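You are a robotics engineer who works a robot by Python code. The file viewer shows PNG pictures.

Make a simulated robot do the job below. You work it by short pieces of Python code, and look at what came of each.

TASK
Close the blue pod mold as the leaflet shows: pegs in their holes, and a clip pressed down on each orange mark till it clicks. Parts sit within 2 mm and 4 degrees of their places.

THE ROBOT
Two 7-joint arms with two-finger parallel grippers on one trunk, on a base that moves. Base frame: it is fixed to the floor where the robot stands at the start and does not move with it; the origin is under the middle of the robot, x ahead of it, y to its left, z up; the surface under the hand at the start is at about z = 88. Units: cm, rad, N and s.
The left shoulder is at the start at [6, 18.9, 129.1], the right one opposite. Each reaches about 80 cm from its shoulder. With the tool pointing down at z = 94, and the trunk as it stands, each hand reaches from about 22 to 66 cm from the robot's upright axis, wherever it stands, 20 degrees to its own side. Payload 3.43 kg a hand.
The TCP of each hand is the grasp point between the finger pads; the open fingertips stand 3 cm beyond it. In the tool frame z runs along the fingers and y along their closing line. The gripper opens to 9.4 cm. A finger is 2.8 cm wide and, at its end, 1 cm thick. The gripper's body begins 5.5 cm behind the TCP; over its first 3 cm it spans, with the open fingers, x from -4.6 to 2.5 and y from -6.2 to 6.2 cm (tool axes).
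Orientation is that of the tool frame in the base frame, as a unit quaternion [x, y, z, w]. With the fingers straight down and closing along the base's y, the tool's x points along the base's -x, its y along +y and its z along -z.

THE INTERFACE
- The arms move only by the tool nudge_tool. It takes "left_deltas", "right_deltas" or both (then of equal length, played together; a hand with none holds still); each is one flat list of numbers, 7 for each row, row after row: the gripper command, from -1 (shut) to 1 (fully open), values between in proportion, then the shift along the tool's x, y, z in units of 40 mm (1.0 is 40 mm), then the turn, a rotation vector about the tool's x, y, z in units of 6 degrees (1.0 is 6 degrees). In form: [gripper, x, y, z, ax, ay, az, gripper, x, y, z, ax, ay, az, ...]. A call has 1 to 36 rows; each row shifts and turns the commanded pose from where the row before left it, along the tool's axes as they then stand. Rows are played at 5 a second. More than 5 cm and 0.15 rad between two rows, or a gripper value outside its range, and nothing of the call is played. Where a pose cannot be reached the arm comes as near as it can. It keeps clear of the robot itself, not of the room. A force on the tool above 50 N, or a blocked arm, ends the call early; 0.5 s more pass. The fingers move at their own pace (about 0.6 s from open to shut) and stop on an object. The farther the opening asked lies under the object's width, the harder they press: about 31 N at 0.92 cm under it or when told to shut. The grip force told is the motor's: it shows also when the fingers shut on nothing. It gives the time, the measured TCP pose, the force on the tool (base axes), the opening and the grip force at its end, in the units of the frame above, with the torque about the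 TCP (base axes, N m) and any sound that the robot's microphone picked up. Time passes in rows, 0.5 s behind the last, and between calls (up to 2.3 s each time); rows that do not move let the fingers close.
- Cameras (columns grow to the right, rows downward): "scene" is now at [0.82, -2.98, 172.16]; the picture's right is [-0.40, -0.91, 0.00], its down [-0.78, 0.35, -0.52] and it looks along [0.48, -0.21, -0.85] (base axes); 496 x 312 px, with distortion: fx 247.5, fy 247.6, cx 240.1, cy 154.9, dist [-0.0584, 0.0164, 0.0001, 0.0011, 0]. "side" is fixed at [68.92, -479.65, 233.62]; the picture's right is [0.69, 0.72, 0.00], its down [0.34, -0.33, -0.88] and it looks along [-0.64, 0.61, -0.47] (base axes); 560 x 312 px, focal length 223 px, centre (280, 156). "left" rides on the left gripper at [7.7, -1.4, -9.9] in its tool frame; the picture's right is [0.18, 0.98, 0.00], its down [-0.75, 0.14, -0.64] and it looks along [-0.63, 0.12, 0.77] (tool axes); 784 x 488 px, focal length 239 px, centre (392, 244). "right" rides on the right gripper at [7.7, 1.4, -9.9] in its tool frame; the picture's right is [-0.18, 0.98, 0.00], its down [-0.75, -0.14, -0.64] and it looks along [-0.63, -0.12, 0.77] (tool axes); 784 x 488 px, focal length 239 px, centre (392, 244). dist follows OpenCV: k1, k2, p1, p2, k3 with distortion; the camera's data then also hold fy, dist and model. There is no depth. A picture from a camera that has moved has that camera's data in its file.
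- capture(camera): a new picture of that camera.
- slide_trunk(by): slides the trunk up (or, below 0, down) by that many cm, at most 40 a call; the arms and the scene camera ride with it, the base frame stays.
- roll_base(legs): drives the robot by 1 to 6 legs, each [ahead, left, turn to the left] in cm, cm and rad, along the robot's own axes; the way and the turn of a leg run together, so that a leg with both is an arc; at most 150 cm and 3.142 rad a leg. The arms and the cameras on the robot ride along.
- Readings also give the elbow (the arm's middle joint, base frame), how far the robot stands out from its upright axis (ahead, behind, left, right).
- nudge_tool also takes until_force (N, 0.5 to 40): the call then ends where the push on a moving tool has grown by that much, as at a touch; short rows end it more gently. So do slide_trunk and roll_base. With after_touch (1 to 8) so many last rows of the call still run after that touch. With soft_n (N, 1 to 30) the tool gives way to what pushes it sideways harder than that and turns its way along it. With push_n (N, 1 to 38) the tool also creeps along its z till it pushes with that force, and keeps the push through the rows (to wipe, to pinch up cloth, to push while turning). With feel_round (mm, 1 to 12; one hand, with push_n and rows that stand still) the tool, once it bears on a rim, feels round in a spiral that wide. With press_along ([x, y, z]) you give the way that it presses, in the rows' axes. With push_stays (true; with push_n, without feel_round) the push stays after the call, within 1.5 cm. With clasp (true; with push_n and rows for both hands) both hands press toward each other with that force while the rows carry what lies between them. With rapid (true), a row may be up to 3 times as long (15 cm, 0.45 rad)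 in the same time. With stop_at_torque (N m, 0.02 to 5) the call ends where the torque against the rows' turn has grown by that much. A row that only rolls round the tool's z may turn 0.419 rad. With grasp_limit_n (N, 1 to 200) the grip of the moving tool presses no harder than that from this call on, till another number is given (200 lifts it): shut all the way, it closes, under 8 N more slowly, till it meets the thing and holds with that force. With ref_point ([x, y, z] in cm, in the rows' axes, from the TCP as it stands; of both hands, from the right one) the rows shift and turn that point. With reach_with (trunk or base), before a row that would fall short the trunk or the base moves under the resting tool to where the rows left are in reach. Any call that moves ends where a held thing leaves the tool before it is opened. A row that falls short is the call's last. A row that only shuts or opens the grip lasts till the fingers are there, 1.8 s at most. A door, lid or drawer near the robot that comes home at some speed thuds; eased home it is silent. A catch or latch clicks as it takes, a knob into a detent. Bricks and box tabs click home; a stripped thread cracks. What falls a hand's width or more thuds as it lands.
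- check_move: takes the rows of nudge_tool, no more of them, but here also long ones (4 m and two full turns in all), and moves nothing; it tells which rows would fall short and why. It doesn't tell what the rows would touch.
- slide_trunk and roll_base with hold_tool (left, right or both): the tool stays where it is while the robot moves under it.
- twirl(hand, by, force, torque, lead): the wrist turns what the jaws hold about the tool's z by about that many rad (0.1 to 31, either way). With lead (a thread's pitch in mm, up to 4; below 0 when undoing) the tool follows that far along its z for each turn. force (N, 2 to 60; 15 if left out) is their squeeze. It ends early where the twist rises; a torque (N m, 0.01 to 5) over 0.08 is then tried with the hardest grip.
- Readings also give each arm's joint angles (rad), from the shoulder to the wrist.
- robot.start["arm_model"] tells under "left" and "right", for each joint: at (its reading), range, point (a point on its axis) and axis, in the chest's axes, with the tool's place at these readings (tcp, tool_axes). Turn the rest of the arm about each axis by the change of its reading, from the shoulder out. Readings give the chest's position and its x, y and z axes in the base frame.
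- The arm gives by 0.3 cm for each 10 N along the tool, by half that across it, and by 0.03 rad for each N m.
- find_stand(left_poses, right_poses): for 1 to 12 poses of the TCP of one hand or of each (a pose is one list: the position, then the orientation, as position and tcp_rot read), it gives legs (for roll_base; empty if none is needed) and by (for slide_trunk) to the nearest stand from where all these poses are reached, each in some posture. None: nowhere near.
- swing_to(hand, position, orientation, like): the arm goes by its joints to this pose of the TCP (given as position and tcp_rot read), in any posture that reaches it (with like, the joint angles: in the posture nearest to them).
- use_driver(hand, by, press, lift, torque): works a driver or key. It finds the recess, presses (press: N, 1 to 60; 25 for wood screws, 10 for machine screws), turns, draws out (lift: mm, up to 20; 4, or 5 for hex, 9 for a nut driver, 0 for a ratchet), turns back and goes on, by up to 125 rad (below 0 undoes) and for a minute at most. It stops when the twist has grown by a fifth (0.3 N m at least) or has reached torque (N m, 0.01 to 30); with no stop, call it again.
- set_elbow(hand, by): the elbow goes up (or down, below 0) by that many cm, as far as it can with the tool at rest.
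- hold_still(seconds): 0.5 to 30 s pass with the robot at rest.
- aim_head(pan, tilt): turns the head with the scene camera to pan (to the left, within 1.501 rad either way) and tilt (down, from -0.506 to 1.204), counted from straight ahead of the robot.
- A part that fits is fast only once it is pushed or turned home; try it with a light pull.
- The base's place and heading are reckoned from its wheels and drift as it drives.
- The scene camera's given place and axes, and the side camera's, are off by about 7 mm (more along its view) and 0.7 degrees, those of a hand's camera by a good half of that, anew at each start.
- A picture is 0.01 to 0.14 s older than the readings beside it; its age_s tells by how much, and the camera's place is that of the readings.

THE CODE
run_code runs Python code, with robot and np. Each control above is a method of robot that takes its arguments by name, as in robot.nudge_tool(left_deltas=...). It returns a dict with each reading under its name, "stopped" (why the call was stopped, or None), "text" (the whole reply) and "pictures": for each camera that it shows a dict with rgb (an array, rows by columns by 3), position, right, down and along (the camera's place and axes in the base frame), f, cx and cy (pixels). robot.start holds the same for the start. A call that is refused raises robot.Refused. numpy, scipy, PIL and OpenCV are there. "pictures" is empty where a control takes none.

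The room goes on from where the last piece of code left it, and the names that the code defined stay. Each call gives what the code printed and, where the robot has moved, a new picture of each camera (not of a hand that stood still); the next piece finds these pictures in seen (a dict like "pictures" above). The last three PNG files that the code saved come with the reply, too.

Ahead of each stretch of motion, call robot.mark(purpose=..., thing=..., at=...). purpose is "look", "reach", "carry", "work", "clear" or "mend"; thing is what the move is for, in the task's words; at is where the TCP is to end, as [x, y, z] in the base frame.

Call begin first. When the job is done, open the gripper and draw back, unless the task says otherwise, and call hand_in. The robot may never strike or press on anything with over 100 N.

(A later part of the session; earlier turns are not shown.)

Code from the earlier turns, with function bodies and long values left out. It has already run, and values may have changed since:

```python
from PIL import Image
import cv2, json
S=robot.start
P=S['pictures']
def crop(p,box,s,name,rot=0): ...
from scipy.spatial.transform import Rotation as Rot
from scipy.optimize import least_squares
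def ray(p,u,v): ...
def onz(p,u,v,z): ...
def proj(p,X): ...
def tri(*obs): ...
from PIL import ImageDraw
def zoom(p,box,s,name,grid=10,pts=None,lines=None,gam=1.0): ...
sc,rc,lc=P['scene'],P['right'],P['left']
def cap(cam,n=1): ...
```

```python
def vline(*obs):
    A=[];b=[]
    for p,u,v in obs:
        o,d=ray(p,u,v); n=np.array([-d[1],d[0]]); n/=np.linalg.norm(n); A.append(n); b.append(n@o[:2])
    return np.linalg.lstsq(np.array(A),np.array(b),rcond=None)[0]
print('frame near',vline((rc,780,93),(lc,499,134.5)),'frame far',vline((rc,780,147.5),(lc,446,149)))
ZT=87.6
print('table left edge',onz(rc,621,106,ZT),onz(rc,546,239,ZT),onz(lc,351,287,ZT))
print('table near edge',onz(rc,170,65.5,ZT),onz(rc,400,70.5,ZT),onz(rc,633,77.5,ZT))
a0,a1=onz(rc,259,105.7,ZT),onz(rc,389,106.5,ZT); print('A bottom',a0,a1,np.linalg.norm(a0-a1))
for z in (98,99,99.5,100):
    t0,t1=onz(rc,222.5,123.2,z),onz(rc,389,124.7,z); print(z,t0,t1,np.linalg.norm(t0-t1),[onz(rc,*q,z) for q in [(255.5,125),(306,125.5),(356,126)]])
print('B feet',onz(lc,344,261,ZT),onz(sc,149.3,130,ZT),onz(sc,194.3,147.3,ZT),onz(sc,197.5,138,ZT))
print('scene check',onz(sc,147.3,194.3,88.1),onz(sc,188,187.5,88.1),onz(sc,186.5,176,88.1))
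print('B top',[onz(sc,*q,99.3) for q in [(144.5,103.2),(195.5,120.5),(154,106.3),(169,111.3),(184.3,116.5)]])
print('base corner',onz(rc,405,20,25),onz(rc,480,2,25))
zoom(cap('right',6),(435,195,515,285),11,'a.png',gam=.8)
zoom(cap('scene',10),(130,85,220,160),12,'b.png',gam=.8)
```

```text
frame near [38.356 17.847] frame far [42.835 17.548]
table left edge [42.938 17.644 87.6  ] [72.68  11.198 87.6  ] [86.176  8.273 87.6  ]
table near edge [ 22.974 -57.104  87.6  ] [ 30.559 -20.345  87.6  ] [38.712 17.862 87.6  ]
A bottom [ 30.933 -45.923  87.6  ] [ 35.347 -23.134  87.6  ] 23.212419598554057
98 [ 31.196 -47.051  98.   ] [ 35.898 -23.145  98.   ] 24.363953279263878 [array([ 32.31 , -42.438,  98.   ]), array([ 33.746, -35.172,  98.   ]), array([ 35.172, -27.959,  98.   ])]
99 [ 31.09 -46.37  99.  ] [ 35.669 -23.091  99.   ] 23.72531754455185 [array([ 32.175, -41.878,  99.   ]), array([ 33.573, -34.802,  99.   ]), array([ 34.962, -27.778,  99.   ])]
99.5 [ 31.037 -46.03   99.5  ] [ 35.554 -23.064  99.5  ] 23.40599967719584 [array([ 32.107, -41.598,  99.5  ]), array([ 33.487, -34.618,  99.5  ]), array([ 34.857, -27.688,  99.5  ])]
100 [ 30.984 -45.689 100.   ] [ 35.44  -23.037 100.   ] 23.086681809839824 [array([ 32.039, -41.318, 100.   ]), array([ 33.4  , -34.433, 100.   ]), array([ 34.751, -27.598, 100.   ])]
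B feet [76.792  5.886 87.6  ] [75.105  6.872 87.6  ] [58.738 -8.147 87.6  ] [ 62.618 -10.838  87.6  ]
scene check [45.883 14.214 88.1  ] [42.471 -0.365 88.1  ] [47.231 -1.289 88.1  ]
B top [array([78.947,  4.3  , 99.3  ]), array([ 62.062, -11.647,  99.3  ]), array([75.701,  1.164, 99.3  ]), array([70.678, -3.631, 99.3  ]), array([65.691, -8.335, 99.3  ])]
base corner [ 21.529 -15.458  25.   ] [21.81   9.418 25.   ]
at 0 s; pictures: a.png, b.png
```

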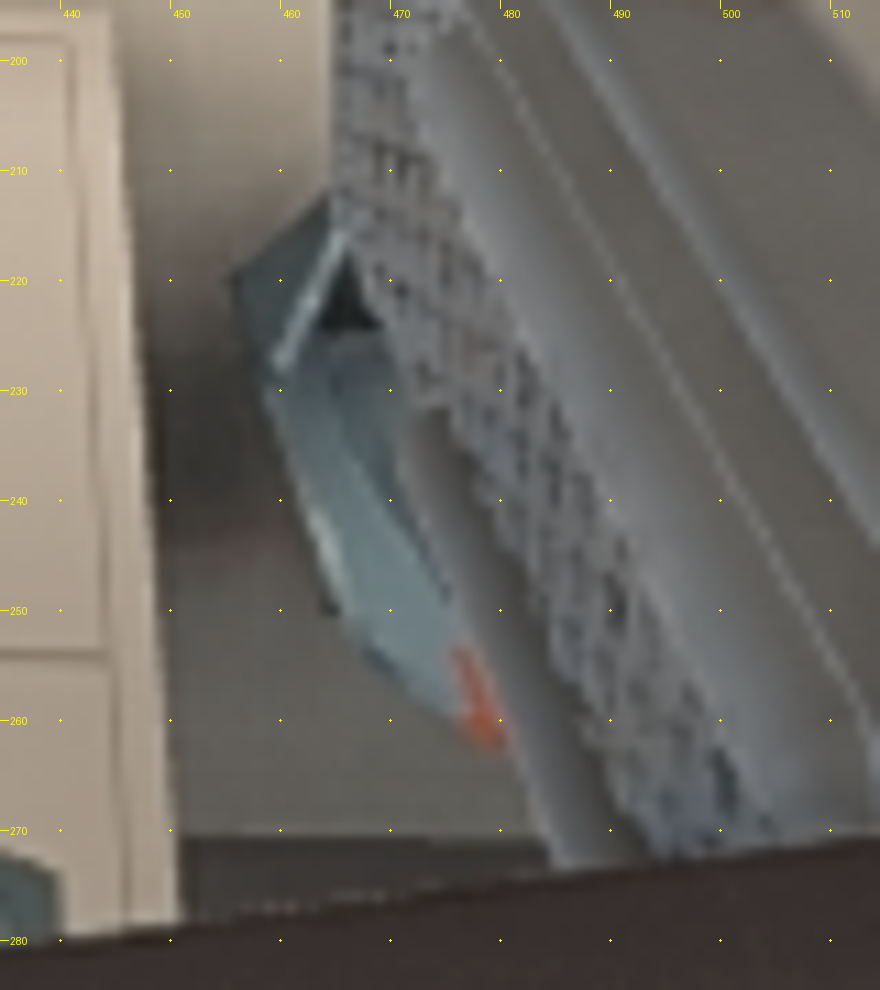

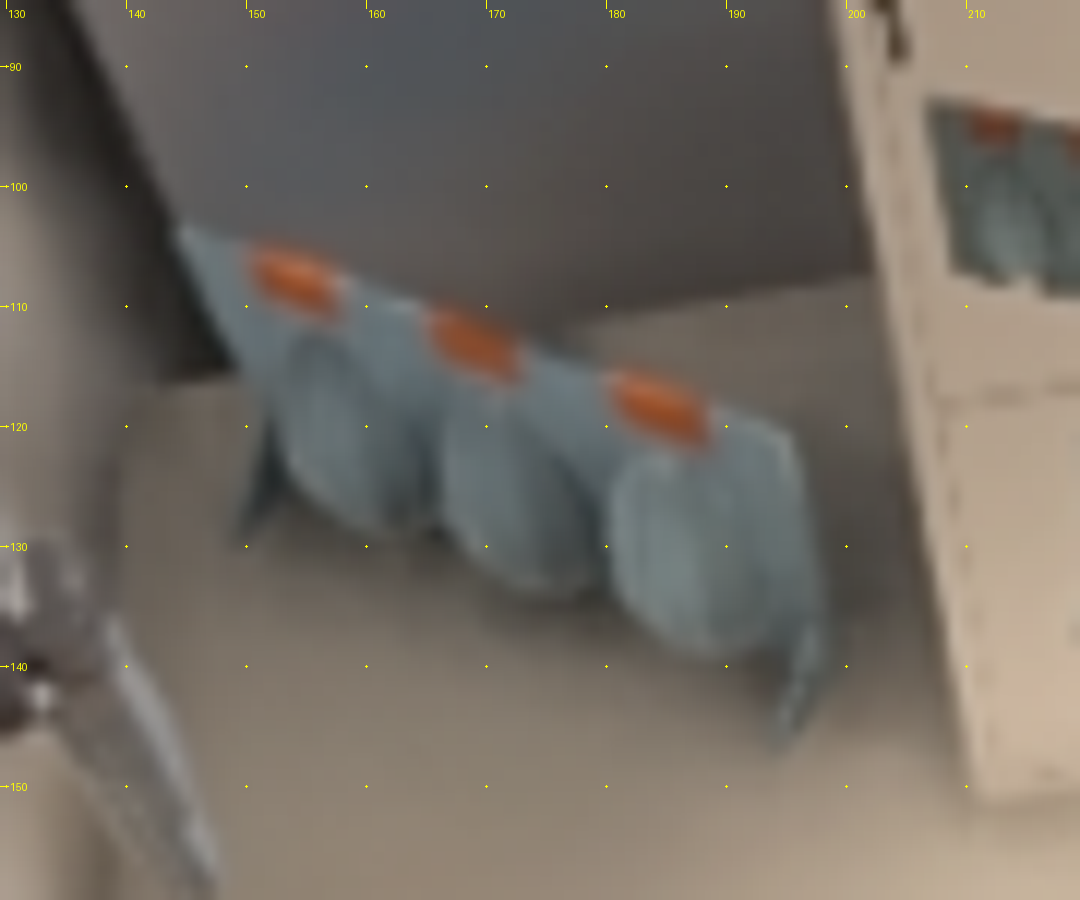

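```python
def toolR(az,tilt=0.):
    # tool x points along azimuth az (deg); tilt (deg) leans the wrist toward tool +x
    a=np.radians(az); x=np.array([np.cos(a),np.sin(a),0]); z=np.array([0,0,-1.]); y=np.cross(z,x)
    return Rot.from_matrix(np.stack([x,y,z],1))*Rot.from_rotvec([0,-np.radians(tilt),0])
print(toolR(180).as_quat(), toolR(259,15).as_matrix())
ps=[[71.6,-4.3,101]+list(toolR(223.4).as_quat()),[71.6,-4.3,110]+list(toolR(223.4).as_quat()),[32,-34.2,101]+list(toolR(259).as_quat()),[32.5,-34.3,95]+list(toolR(259).as_quat()),[31.5,-41.3,102]+list(toolR(259).as_quat()),[46.4,.6,94]+list(toolR(258).as_quat()),[48.6,10.2,94]+list(toolR(258,12).as_quat())]
print(robot.find_stand(left_poses=[[float(x) for x in p] for p in ps])['text'])
for z in (112,116): print(z,[onz(sc,*q,z)[:2] for q in [(130,287),(170,257),(210,238),(250,228),(275,225),(335,285)]])
zoom(cap('right',6),(440,160,610,300),7,'a.png')
zoom(cap('scene',8),(40,60,170,180),8,'b.png')
zoom(cap('right',6),(660,150,784,270),8,'c.png')
```

```text
[0. 1. 0. 0.] [[-0.184 -0.982  0.049]
 [-0.948  0.191  0.254]
 [-0.259  0.    -0.966]]
legs: [[15.0, -15.0, 0.0], [0.0, 0.0, -0.262]]
by: 0.0
112 [array([13.074, 18.004]), array([15.671,  8.096]), array([16.038, -1.888]), array([ 14.369, -11.599]), array([ 12.554, -17.478]), array([ -4.632, -23.299])]
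116 [array([12.259, 16.609]), array([14.683,  7.359]), array([15.026, -1.961]), array([ 13.468, -11.026]), array([ 11.774, -16.514]), array([ -4.269, -21.948])]
at 0 s; pictures: scene, side, a.png, b.png, c.png
```

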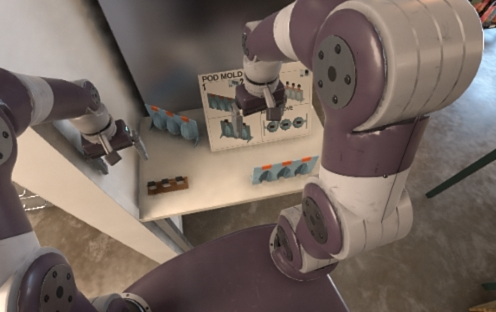

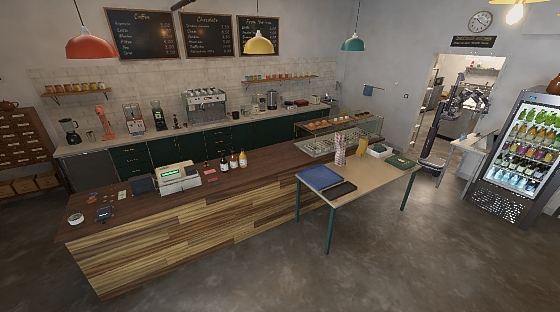

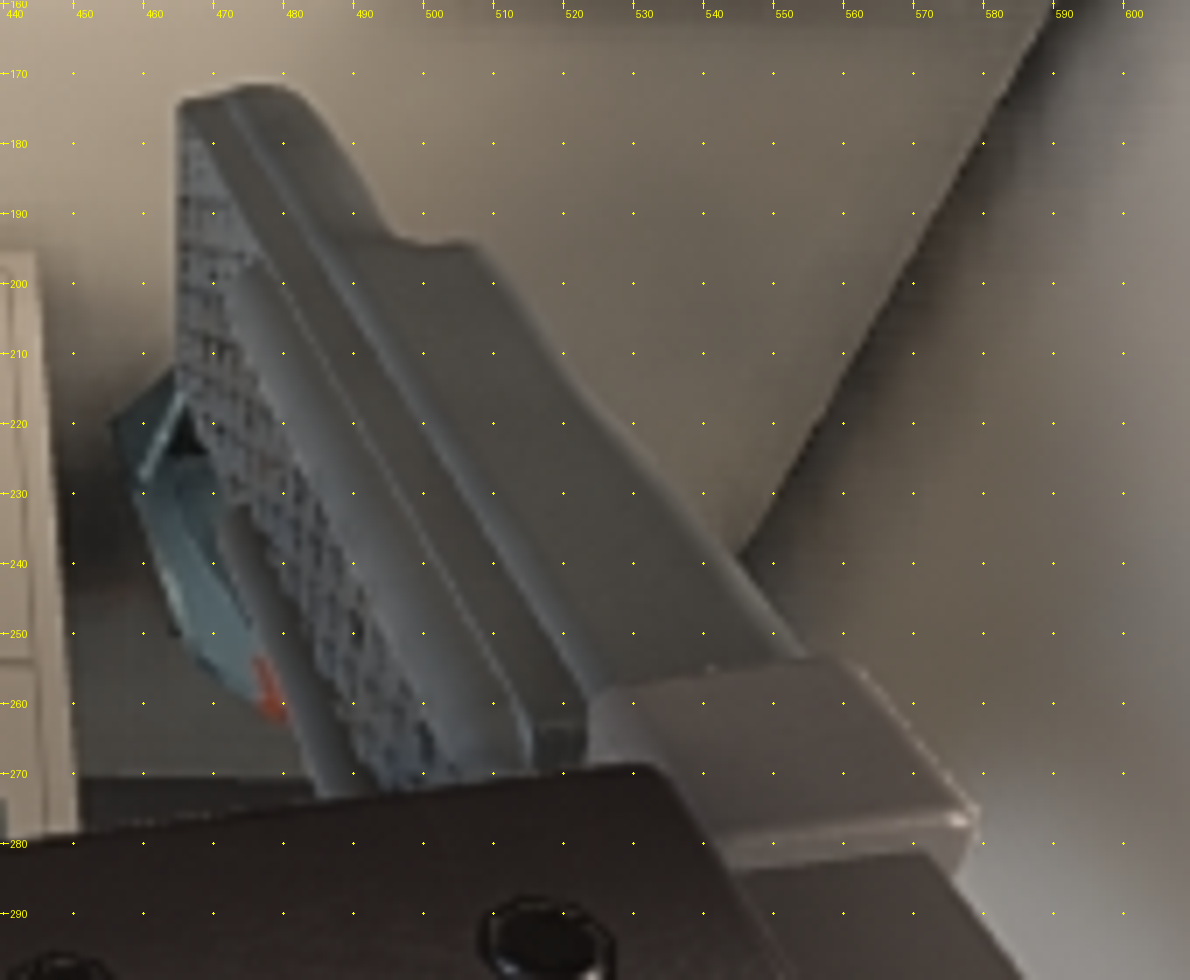

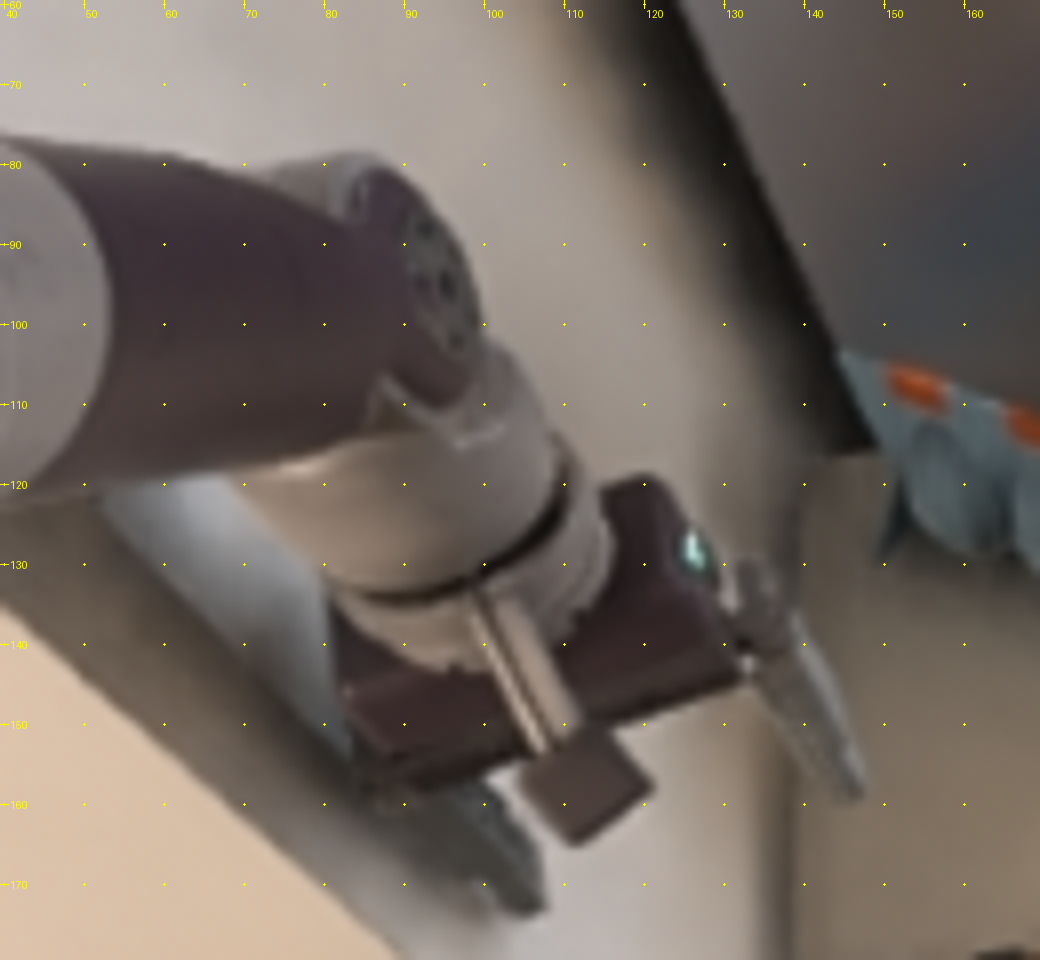

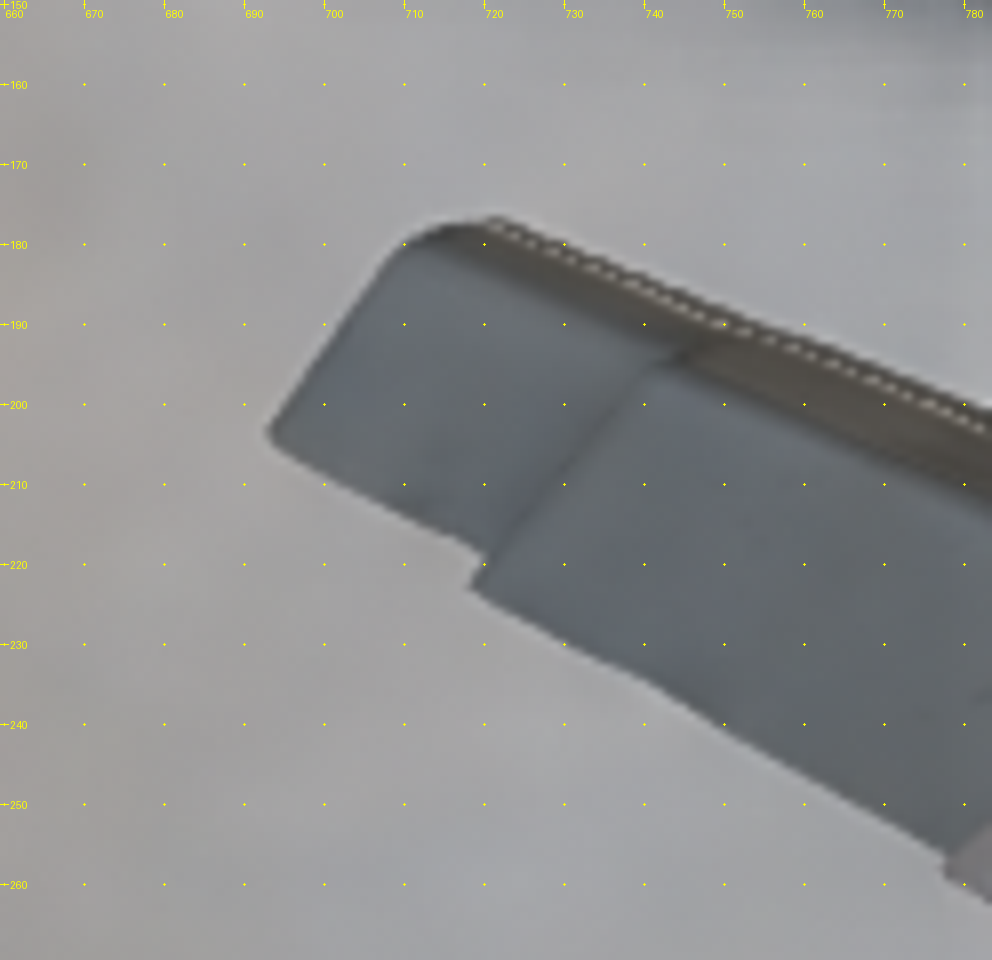

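```python
AM=S['arm_model']
def fk(hand,q):
    m=AM[hand]; pts=[np.array(p) for p in m['point']]; ax=[np.array(a) for a in m['axis']]
    R=np.eye(3); t=np.zeros(3); out=[]
    for i in range(7):
        out.append(R@pts[i]+t)
        Ri=Rot.from_rotvec(ax[i]/np.linalg.norm(ax[i])*(q[i]-m['at'][i])).as_matrix()
        t=R@(pts[i]-Ri@pts[i])+t; R=R@Ri
    return R@np.array(m['tcp'])+t, R@np.array(m['tool_axes']).T, out
def ik(hand,p,R,q0=None):
    m=AM[hand]; lo,hi=np.array(m['range']).T; q0=np.array(m['at'] if q0 is None else q0)
    def f(q):
        a,B,_=fk(hand,q); return np.r_[a-p,30*Rot.from_matrix(B@R.T).as_rotvec(),.02*(q-q0)]
    s=least_squares(f,np.clip(q0,lo+.021,hi-.021),bounds=(lo+.02,hi-.02)); return s.x,np.linalg.norm(s.fun[:6])
for z in (93,101,106,112):
    print(z,[(r,round(ik('left',np.array([5.87+r,18.92,z-128.92]),toolR(240).as_matrix())[1],1)) for r in (16,19,22,25,48,50,52,54,56)])
def tool_ray(p,hand,u,v):
    r=p['r']; R=Rot.from_quat(r[hand+'_tcp_rot']).as_matrix(); o,d=ray(p,u,v)
    return R.T@(o-np.array(r[hand+'_position'])),R.T@d
rc0=cap('right',8); lc0=cap('left',8); sc0=cap('scene',8)
for q in [(465,174.5),(481,172.5),(495,193),(507,195),(523,217),(555,253),(515,263)]:
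    o,d=tool_ray(rc0,'right',*q); print(q,o+d*(1.4-o[0])/d[0])
print(rc0['r']['text'])
```

```text
93 [(16, np.float64(0.0)), (19, np.float64(0.0)), (22, np.float64(0.0)), (25, np.float64(0.0)), (48, np.float64(0.0)), (50, np.float64(0.0)), (52, np.float64(0.0)), (54, np.float64(0.0)), (56, np.float64(0.1))]
101 [(16, np.float64(0.0)), (19, np.float64(0.0)), (22, np.float64(0.0)), (25, np.float64(0.0)), (48, np.float64(0.0)), (50, np.float64(0.0)), (52, np.float64(0.0)), (54, np.float64(0.0)), (56, np.float64(0.3))]
106 [(16, np.float64(0.0)), (19, np.float64(0.0)), (22, np.float64(0.0)), (25, np.float64(0.0)), (48, np.float64(0.0)), (50, np.float64(0.0)), (52, np.float64(0.0)), (54, np.float64(0.0)), (56, np.float64(1.1))]
112 [(16, np.float64(0.0)), (19, np.float64(0.0)), (22, np.float64(0.0)), (25, np.float64(0.0)), (48, np.float64(0.0)), (50, np.float64(0.0)), (52, np.float64(0.3)), (54, np.float64(1.4)), (56, np.float64(2.4))]
Traceback (most recent call last):
  File "code7", line 23, in <module>
    o,d=tool_ray(rc0,'right',*q); print(q,o+d*(1.4-o[0])/d[0])
        ~~~~~~~~^^^^^^^^^^^^^^^^
  File "code7", line 19, in tool_ray
    r=p['r']; R=Rot.from_quat(r[hand+'_tcp_rot']).as_matrix(); o,d=ray(p,u,v)
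                              ~^^^^^^^^^^^^^^^^^
KeyError: 'right_tcp_rot'
at 0 s; pictures: none, as the robot has not moved
```

```python
print(rc0['r'])
LAST={k:v for k,v in S.items() if k not in('pictures','arm_model')}
def upd(r):
    LAST.update({k:v for k,v in r.items() if k!='pictures'}); return r
def cap(cam,n=1):
    acc=None
    for i in range(n):
        r=robot.capture(camera=cam); p=r['pictures'][cam]
        acc=p['rgb'].astype(float) if acc is None else acc+p['rgb']
    p=dict(p); p['rgb']=(acc/n+.5).astype(np.uint8); p['rgbf']=acc/n; p['r']=dict(LAST)
    return p
for p in (rc0,lc0,sc0): p['r']=dict(LAST)
print('noise between captures',np.abs(cap('left')['rgbf']-lc0['rgbf']).mean())
for q in [(465,174.5),(481,172.5),(495,193),(507,195),(523,217),(555,253),(515,263)]:
    o,d=tool_ray(rc0,'right',*q); print(q,o+d*(1.4-o[0])/d[0])
def pose(h): return np.array(LAST[h+'_position'],float),Rot.from_quat(LAST[h+'_tcp_rot'])
def G(w): return float(np.clip(w/4.7-1,-1,1))
from scipy.interpolate import PchipInterpolator
def path(h,wps,n,start=None,g0=None,ease=True):
    # wps: list of (pos,Rot,grip); smooth path in n rows
    p0,R0=start if start is not None else pose(h)
    Ps=np.array([p0]+[w[0] for w in wps],float); Rv=np.array([np.zeros(3)]+[(w[1]*R0.inv()).as_rotvec() for w in wps])
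    gs=np.array([wps[0][2] if g0 is None else g0]+[w[2] for w in wps],float)
    s=np.r_[0,np.cumsum(np.maximum(np.linalg.norm(np.diff(Ps,axis=0),axis=1),28*np.linalg.norm(np.diff(Rv,axis=0),axis=1))+1e-3)]
    t=np.arange(1,n+1)/n
    if ease: t=.4*t+.6*t*t*(3-2*t)
    t=t*s[-1]; fp=PchipInterpolator(s,Ps); fr=PchipInterpolator(s,Rv)
    return [(fp(a),Rot.from_rotvec(fr(a))*R0,float(np.interp(a,s,gs))) for a in t]
def rows(h,poses,start=None):
    p,R=start if start is not None else pose(h); out=[]
    for q,Q,g in poses:
        d=R.inv().apply(np.array(q)-p); w=(R.inv()*Q).as_rotvec()
        assert np.linalg.norm(d)<5 and np.linalg.norm(w)<.15,(d,w)
        out+=[g,*(d/4),*(np.degrees(w)/6)]; p,R=np.array(q),Q
    return [float(x) for x in out]
def show(r,h='left'):
    print(r['text'])
```

```text
{'stopped': None, 'text': 'taken', 'taken': ''}
noise between captures 1.5998729281671684
(465, 174.5) [1.4   4.371 2.944]
(481, 172.5) [1.4   5.222 2.85 ]
(495, 193) [1.4   5.208 0.462]
(507, 195) [1.4   5.637 0.115]
(523, 217) [ 1.4    5.606 -1.728]
(555, 253) [ 1.4    5.736 -3.941]
(515, 263) [ 1.4   4.37 -4.16]
at 0 s; pictures: none, as the robot has not moved
```

```python
robot.mark(purpose="reach",thing="pod mold half with the pegs",at=[52.5,-18.2,119.4])
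r=upd(robot.roll_base(legs=[[11,-7.8,-0.45]]))
show(r)
```

```text
clock: 2.2
left_position: [52.46, -19.0, 119.31]
left_tcp_rot: [0.228, 0.974, 0.002, -0.002]
left_wrist_force: [0.6, 0.9, 0.1]
left_wrist_torque: [0.04, 0.01, 0.02]
left_opening: 9.41
left_gripper_force: 0.1
left_joint angles: [-0.199, 0.279, 0.265, 1.787, 0.0, 0.81, 0.199]
left_elbow: [35.08, -5.36, 155.95]
right_position: [30.13, -45.76, 126.3]
right_tcp_rot: [0.228, 0.974, 0.002, -0.002]
right_wrist_force: [0.0, -0.1, -0.5]
right_wrist_torque: [0.05, -0.01, -0.01]
right_opening: 9.42
right_gripper_force: 0.1
right_joint angles: [0.124, -0.073, 0.248, 2.026, 0.002, 0.944, -0.124]
right_elbow: [9.81, -32.49, 160.08]
trunk travel left (down, up): [-86.3, 12.7]
robot x, y, heading: [8.84, -10.27, -0.457]
stands out: [47.9, 26.2, 26.5, 28.7]
chest position: [9.07, -10.23, 129.0]
chest axes: [[0.8966, -0.4428, -0.0019], [0.4428, 0.8966, 0.0009], [0.0013, -0.0017, 1.0]]
head pan, tilt: [-0.417, 1.023]
at 2 s; pictures: scene, right, left, side
```

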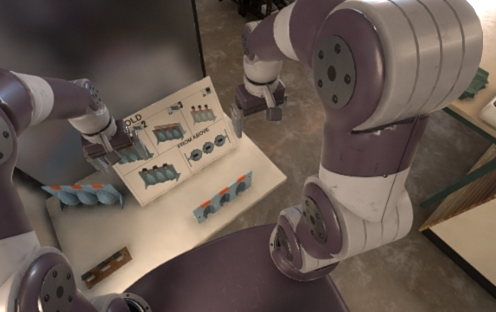

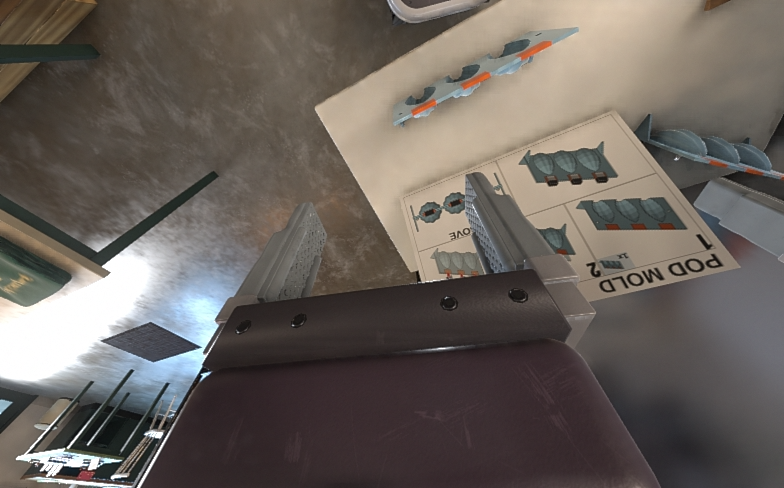

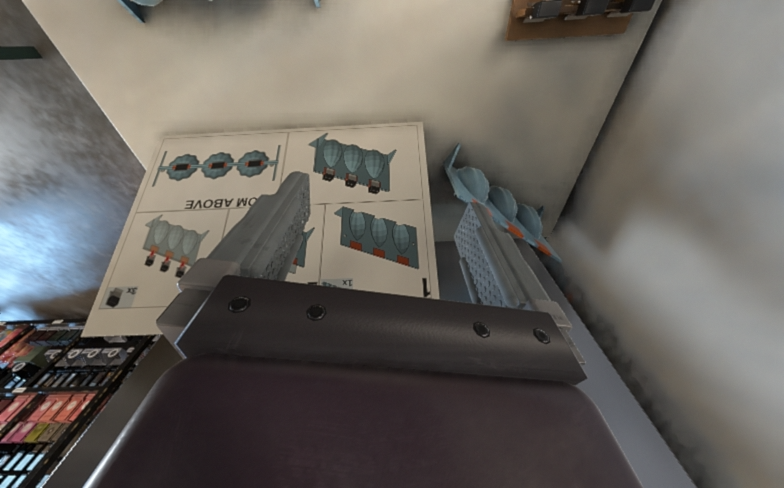

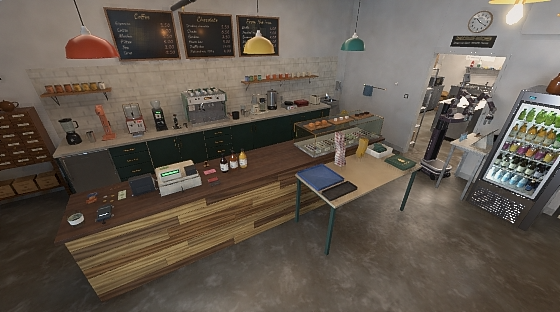

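```python
rc1=cap('right',8); lc1=cap('left',8); sc1=cap('scene',8)
crop(lc1,(90,110,450,340),4,'a.png',180)
zoom(lc1,(435,135,575,275),8,'b.png',gam=.8)
zoom(rc1,(625,100,784,200),9,'c.png',gam=.8)
```

```text
at 2 s; pictures: a.png, b.png, c.png
```

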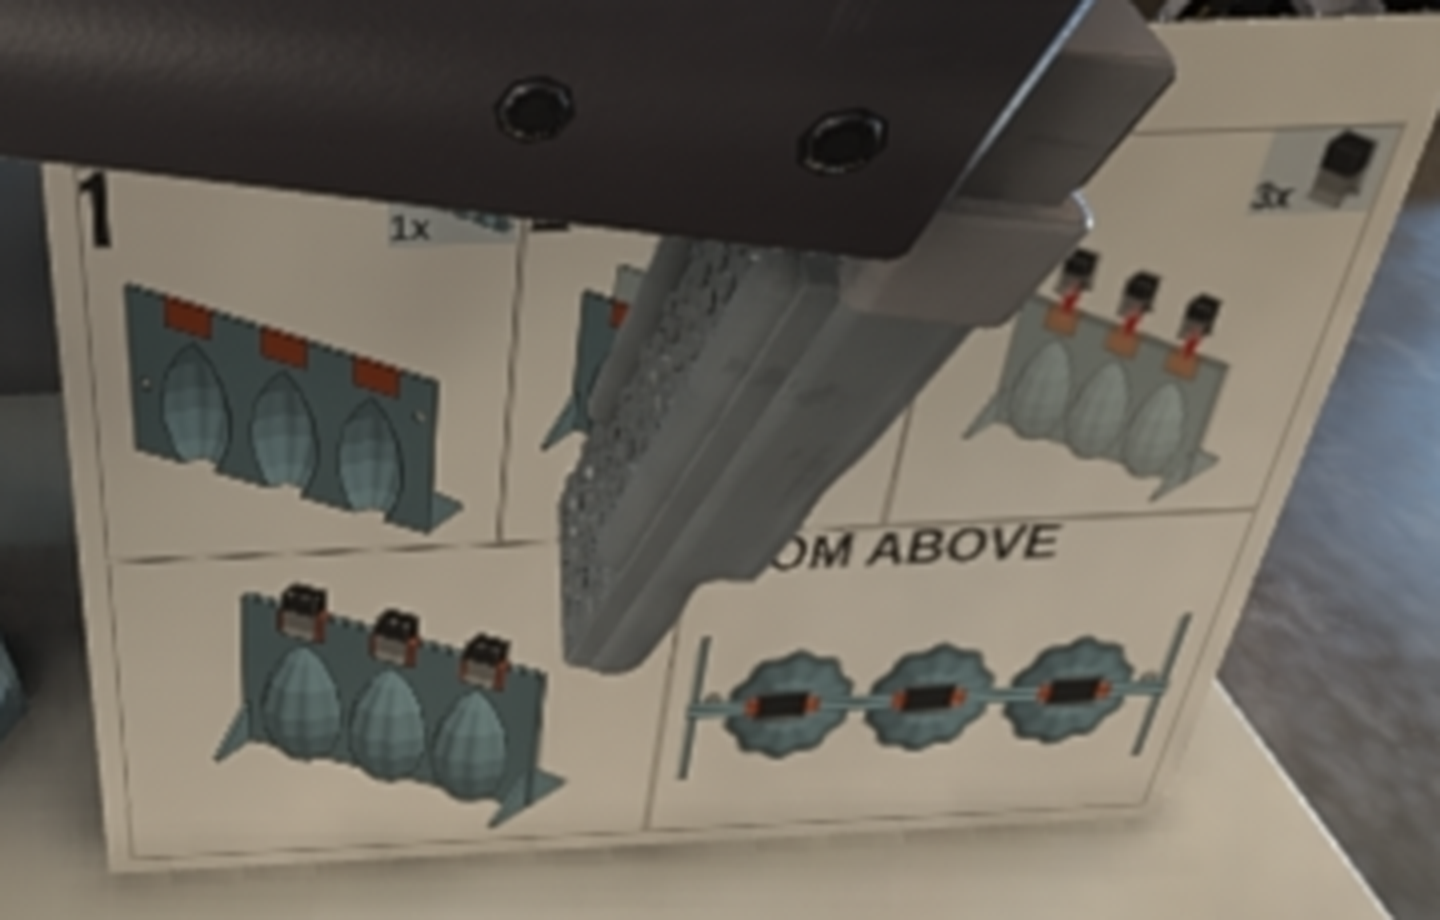

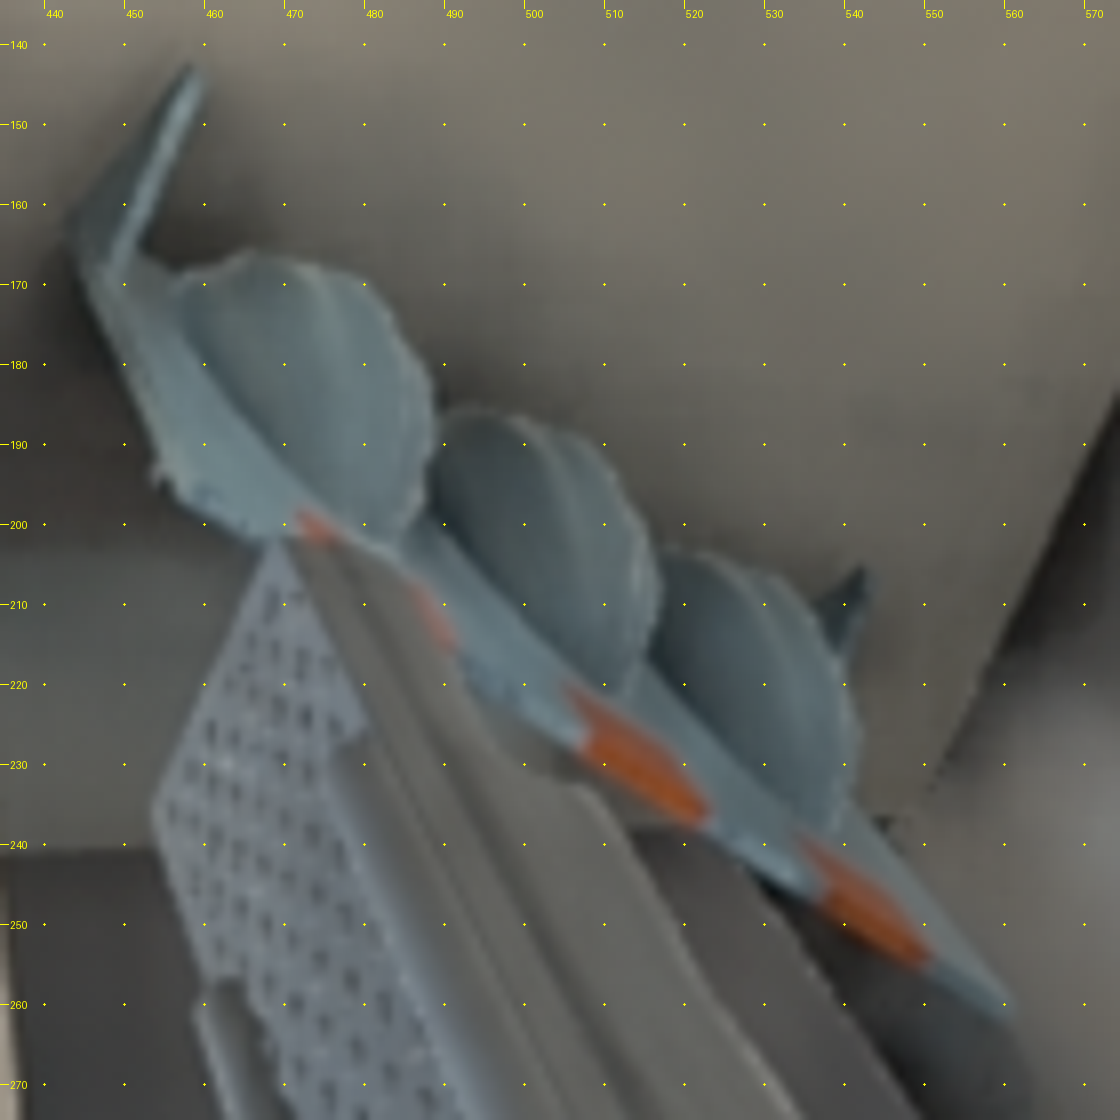

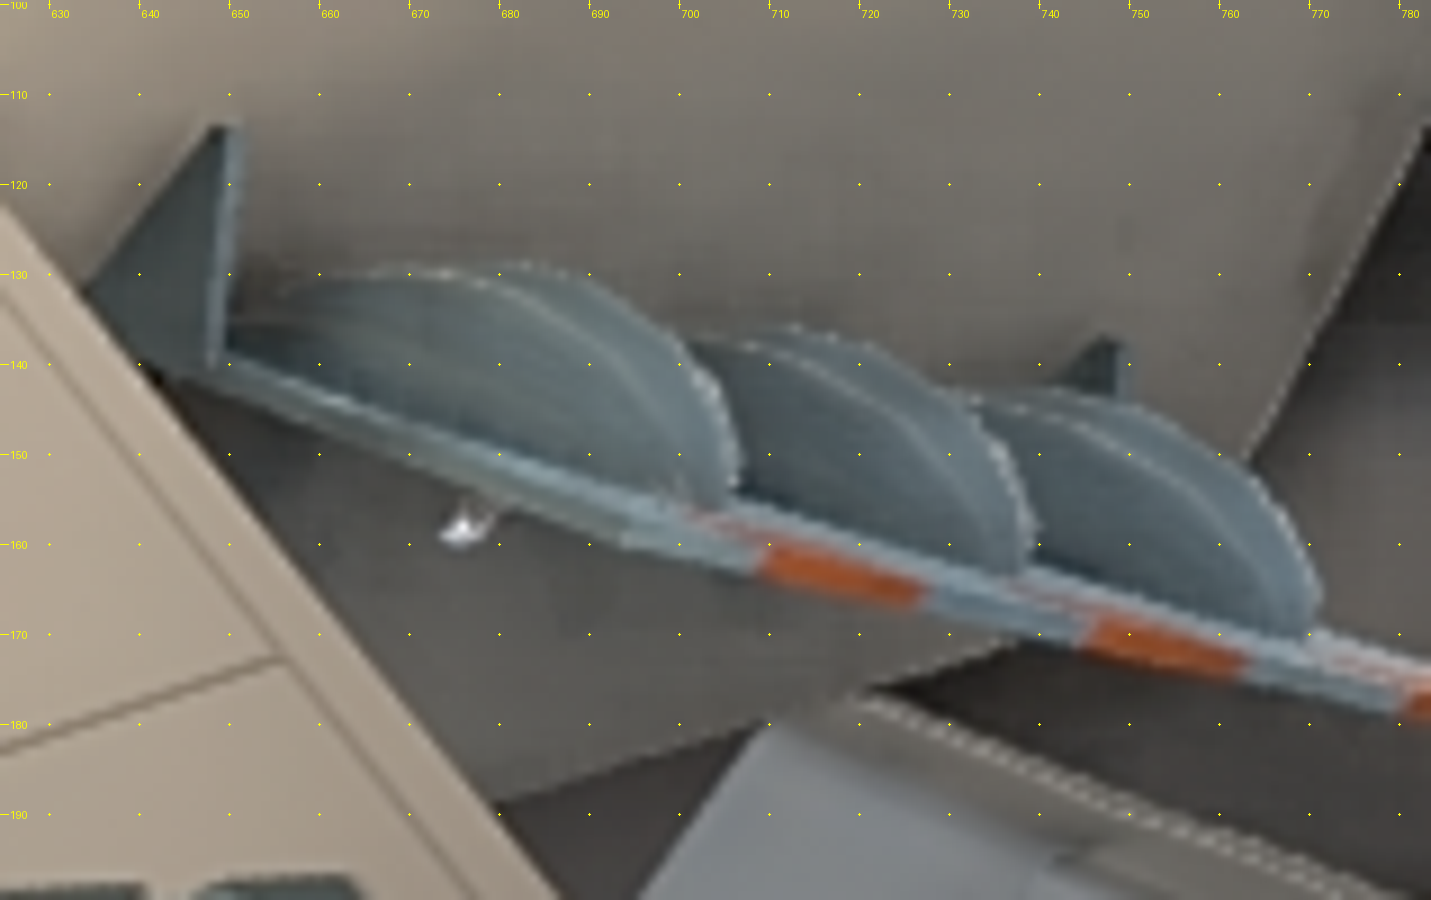

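```python
zoom(rc1,(380,15,590,140),7,'a.png')
crop(lc1,(145,135,290,195),10,'b.png',180)
crop(sc1,(110,70,260,230),7,'c.png')
```

```text
at 2 s; pictures: a.png, b.png, c.png
```

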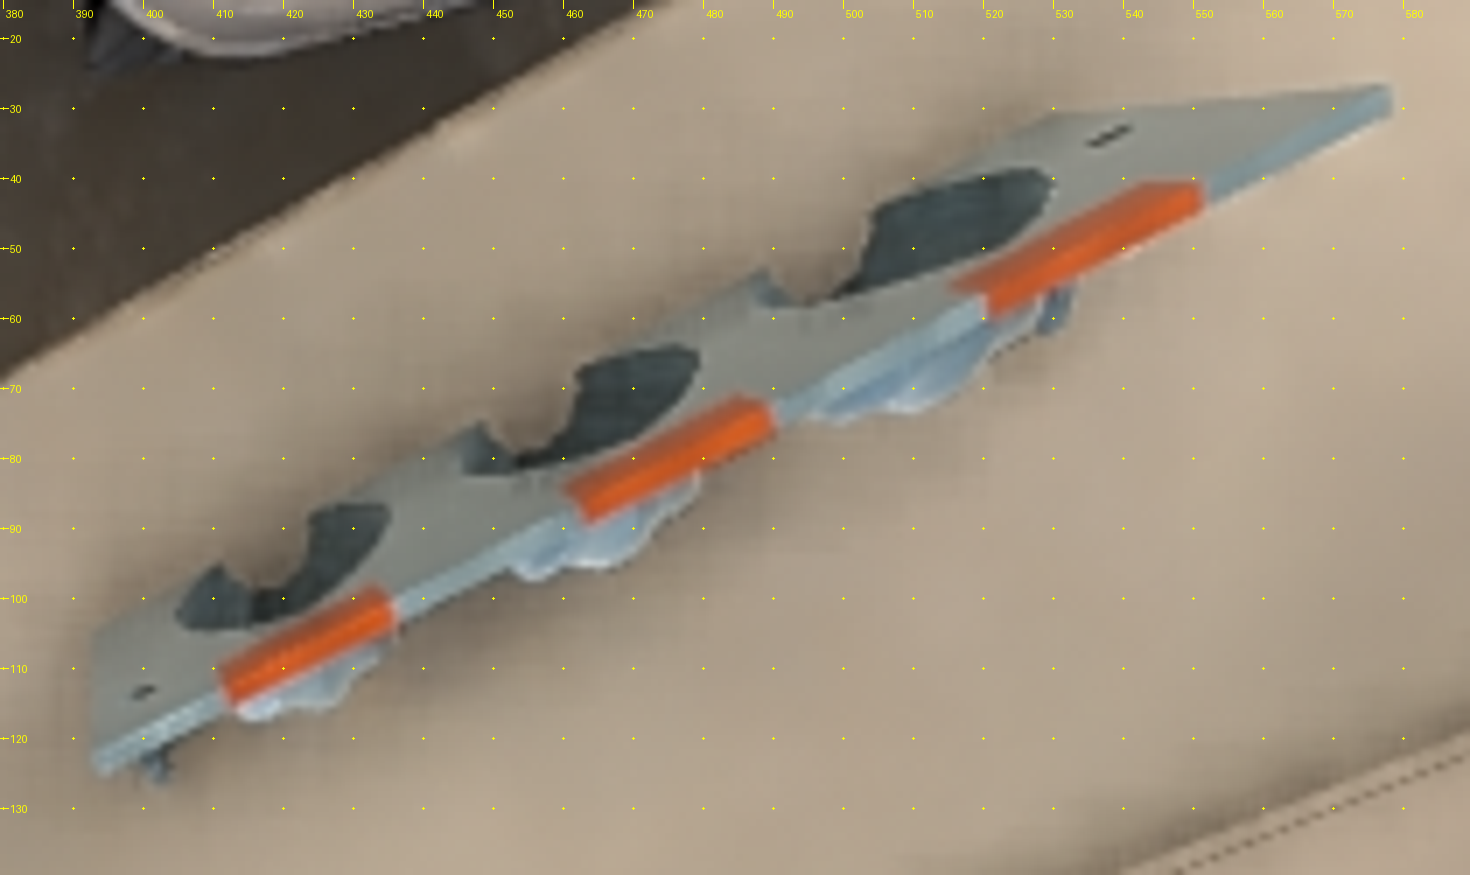

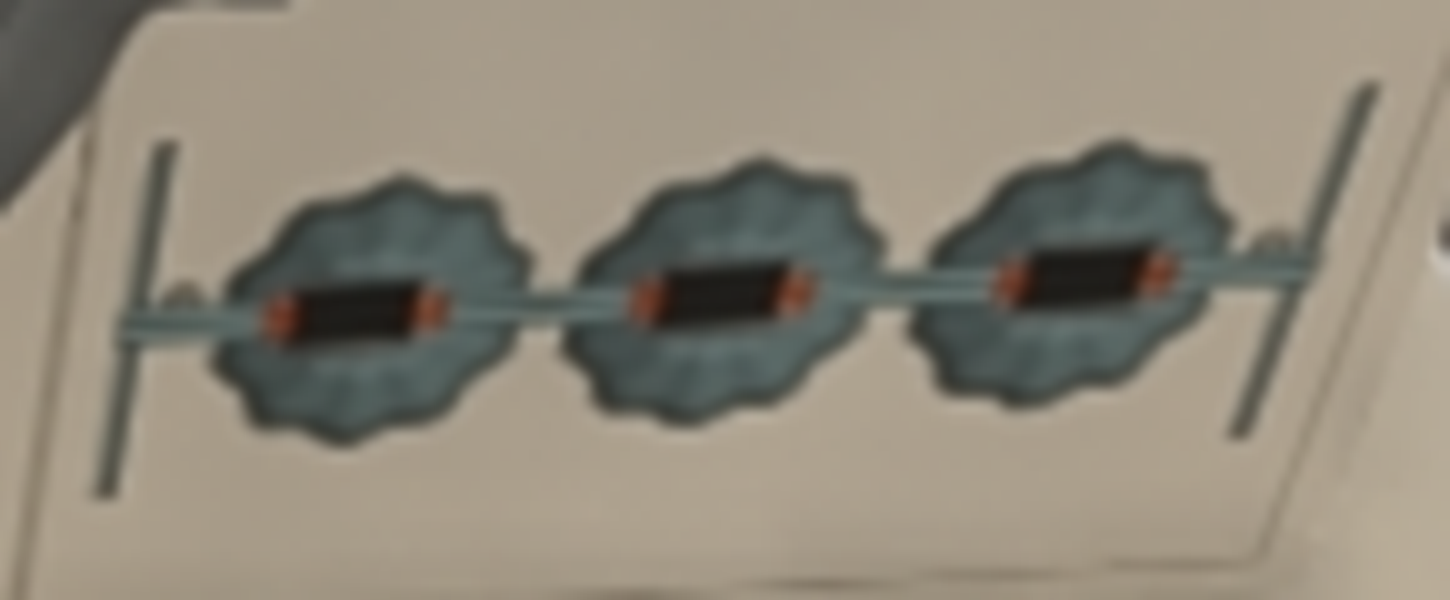

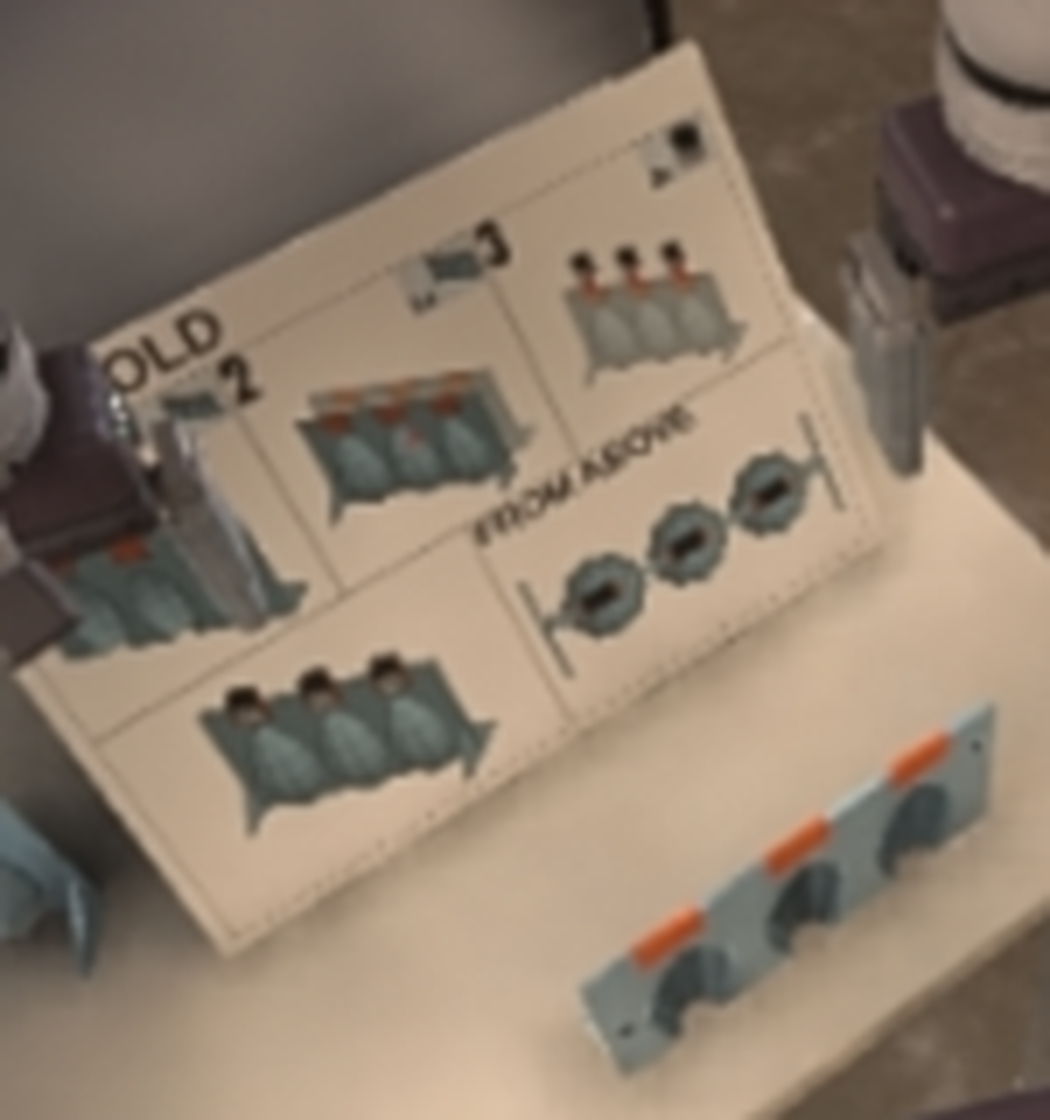

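```python
for n,a,b in [('m2a',(745.2,170),(507,228.3)),('m2b',(762.7,174),(522.5,237)),('m3a',(780,177.7),(536.5,246.3)),('corner',(633.5,132),(442.5,162)),('foot',(648,113.5),(458,142.5)),('foot2',(747.5,137),(542.5,205.5)),('peg',(675.5,160),(453.8,194.5))]:
    print(n,tri((rc1,*a),(lc1,*b)))
print('B',[onz(lc1,*q,99.8) for q in [(456.5,197.5),(507,228.3),(522.5,237),(561,261.5)]])
print('B',[onz(rc1,*q,99.8) for q in [(694,158.5),(709,161.7),(727,165.7),(745.2,170),(762.7,174)]])
print('A',[onz(rc1,*q,99.8) for q in [(392.5,122.3),(577.5,26.5)]],[onz(rc1,*q,87.6) for q in [(392.5,104.3),(529.5,31)]])
print('leaflet top left',tri((rc1,739,268),(sc1,112,166.5)),'bottom left',tri((rc1,615,110),(lc1,422.5,122)))
print('rack far corners',onz(lc1,506.5,40,88.1),onz(lc1,628,33,88.1))
```

```text
m2a (array([ 69.369,  -5.798, 100.403]), [0.36, 0.36])
m2b (array([ 71.75 ,  -3.527, 100.467]), [0.28, 0.28])
m3a (array([ 74.059,  -1.388, 100.666]), [0.32, 0.32])
corner (array([ 61.811, -12.221,  88.308]), [0.54, 0.54])
foot (array([59.794, -9.353, 87.663]), [0.21, 0.21])
foot2 (array([76.122,  5.555, 88.017]), [0.39, 0.39])
peg (array([ 63.503, -12.464,  97.551]), [0.17, 0.17])
B [array([ 62.908, -12.541,  99.8  ]), array([70.295, -5.68 , 99.8  ]), array([72.716, -3.294, 99.8  ]), array([80.139,  3.408, 99.8  ])]
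B [array([ 62.434, -11.803,  99.8  ]), array([64.467, -9.912, 99.8  ]), array([66.989, -7.596, 99.8  ]), array([69.654, -5.195, 99.8  ]), array([72.246, -2.836, 99.8  ])]
A [array([ 30.643, -45.87 ,  99.8  ]), array([ 35.236, -23.161,  99.8  ])] [array([ 30.524, -45.737,  87.6  ]), array([ 35.184, -23.163,  87.6  ])]
leaflet top left (array([ 58.841, -18.508, 115.575]), [4.95, 4.95]) bottom left (array([ 54.946, -14.548,  88.481]), [0.16, 0.16])
rack far corners [48.486 -2.137 88.1  ] [52.018 12.982 88.1  ]
at 2 s; pictures: none, as the robot has not moved
```

```python
CAMT={}
for h,p in (('left',lc0),('right',rc0)):
    R=Rot.from_quat(p['r'][h+'_tcp_rot']).inv()
    CAMT[h]=dict(position=R.apply(p['position']-np.array(p['r'][h+'_position'])),**{k:R.apply(p[k]) for k in('right','down','along')})
def vcam(h,pos,R):
    c=CAMT[h]; return dict(position=np.array(pos)+R.apply(c['position']),f=238.6,cx=392,cy=244,**{k:R.apply(c[k]) for k in('right','down','along')})
Acorn=[[30.6,-45.8,102],[35.2,-23.2,102],[30.6,-45.8,87.6],[35.2,-23.2,87.6]]
for pos,az in [((26,-62,126),180),((28,-62,126),190),((28,-62,126),200),((22,-60,126),170),((20,-60,126),154)]:
    c=vcam('right',pos,toolR(az)); print(pos,az,c['position'],proj(c,Acorn).round().tolist())
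L=path('left',[([61,-7,115.5],toolR(192),G(6.5)),([71.1,-4.3,106.5],toolR(223),G(4))],12,g0=1)
Rr=path('right',[([27,-62,126],toolR(188),1)],12)
print(robot.check_move(left_deltas=rows('left',L),right_deltas=rows('right',Rr))['text'])
for p,R,g in L: print(p,vcam('left',p,R)['position'],p+R.apply([-4.6,-6.2,-6]),round(g,2))
```

```text
(26, -62, 126) 180 [ 18.34 -60.64 135.88] [[518.0, 135.0], [687.0, 138.0], [485.0, 112.0], [612.0, 114.0]]
(28, -62, 126) 190 [ 20.22  -61.991 135.88 ] [[511.0, 142.0], [655.0, 173.0], [481.0, 118.0], [592.0, 142.0]]
(28, -62, 126) 200 [ 20.337 -63.342 135.88 ] [[501.0, 162.0], [616.0, 211.0], [474.0, 134.0], [567.0, 175.0]]
(22, -60, 126) 170 [ 14.693 -57.331 135.88 ] [[511.0, 147.0], [697.0, 118.0], [481.0, 121.0], [616.0, 98.0]]
(20, -60, 126) 154 [ 13.711 -55.42  135.88 ] [[529.0, 123.0], [765.0, 20.0], [493.0, 103.0], [649.0, 28.0]]
right hand would fall short: row 9, 11 (row 9: joint 6 at its end (1 is at the shoulder); short by 0.8 cm and 0.035 rad; the last pose is in reach with the trunk moved by 5.0 cm; with reach_with the robot looks for a place from which the rows are in reach)
[ 52.996 -17.649 119.273] [ 45.415 -16.123 129.28 ] [ 54.796 -25.185 125.237] 0.95
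[ 53.841 -15.753 119.097] [ 46.155 -14.83  129.098] [ 56.232 -23.117 125.067] 0.88
[ 54.995 -13.539 118.695] [ 47.247 -13.382 128.689] [ 58.104 -20.624 124.674] 0.78
[ 56.443 -11.264 118.03 ] [ 48.719 -11.991 128.018] [ 60.34  -17.941 124.017] 0.68
[ 58.144  -9.194 117.123] [ 50.564 -10.874 127.106] [ 62.84  -15.327 123.116] 0.56
[ 60.032  -7.572 116.051] [ 52.73  -10.218 126.031] [ 65.482 -13.041 122.049] 0.44
[ 62.042  -6.499 114.842] [ 55.143 -10.07  124.822] [ 68.155 -11.213 120.843] 0.32
[ 64.185  -5.614 113.17 ] [ 57.784 -10.017 123.15 ] [ 70.838  -9.526 119.173] 0.19
[ 66.327  -4.941 111.23 ] [ 60.474 -10.051 121.209] [ 73.385  -8.063 117.233] 0.08
[ 68.303  -4.525 109.31 ] [ 62.991 -10.194 119.289] [ 75.638  -6.927 115.312] -0.02
[ 69.947  -4.339 107.665] [ 65.104 -10.414 117.644] [ 77.451  -6.148 113.666] -0.1
[ 71.1  -4.3 106.5] [ 66.598 -10.631 116.48 ] [ 78.693  -5.697 112.5  ] -0.15
at 2 s; pictures: scene, side
```

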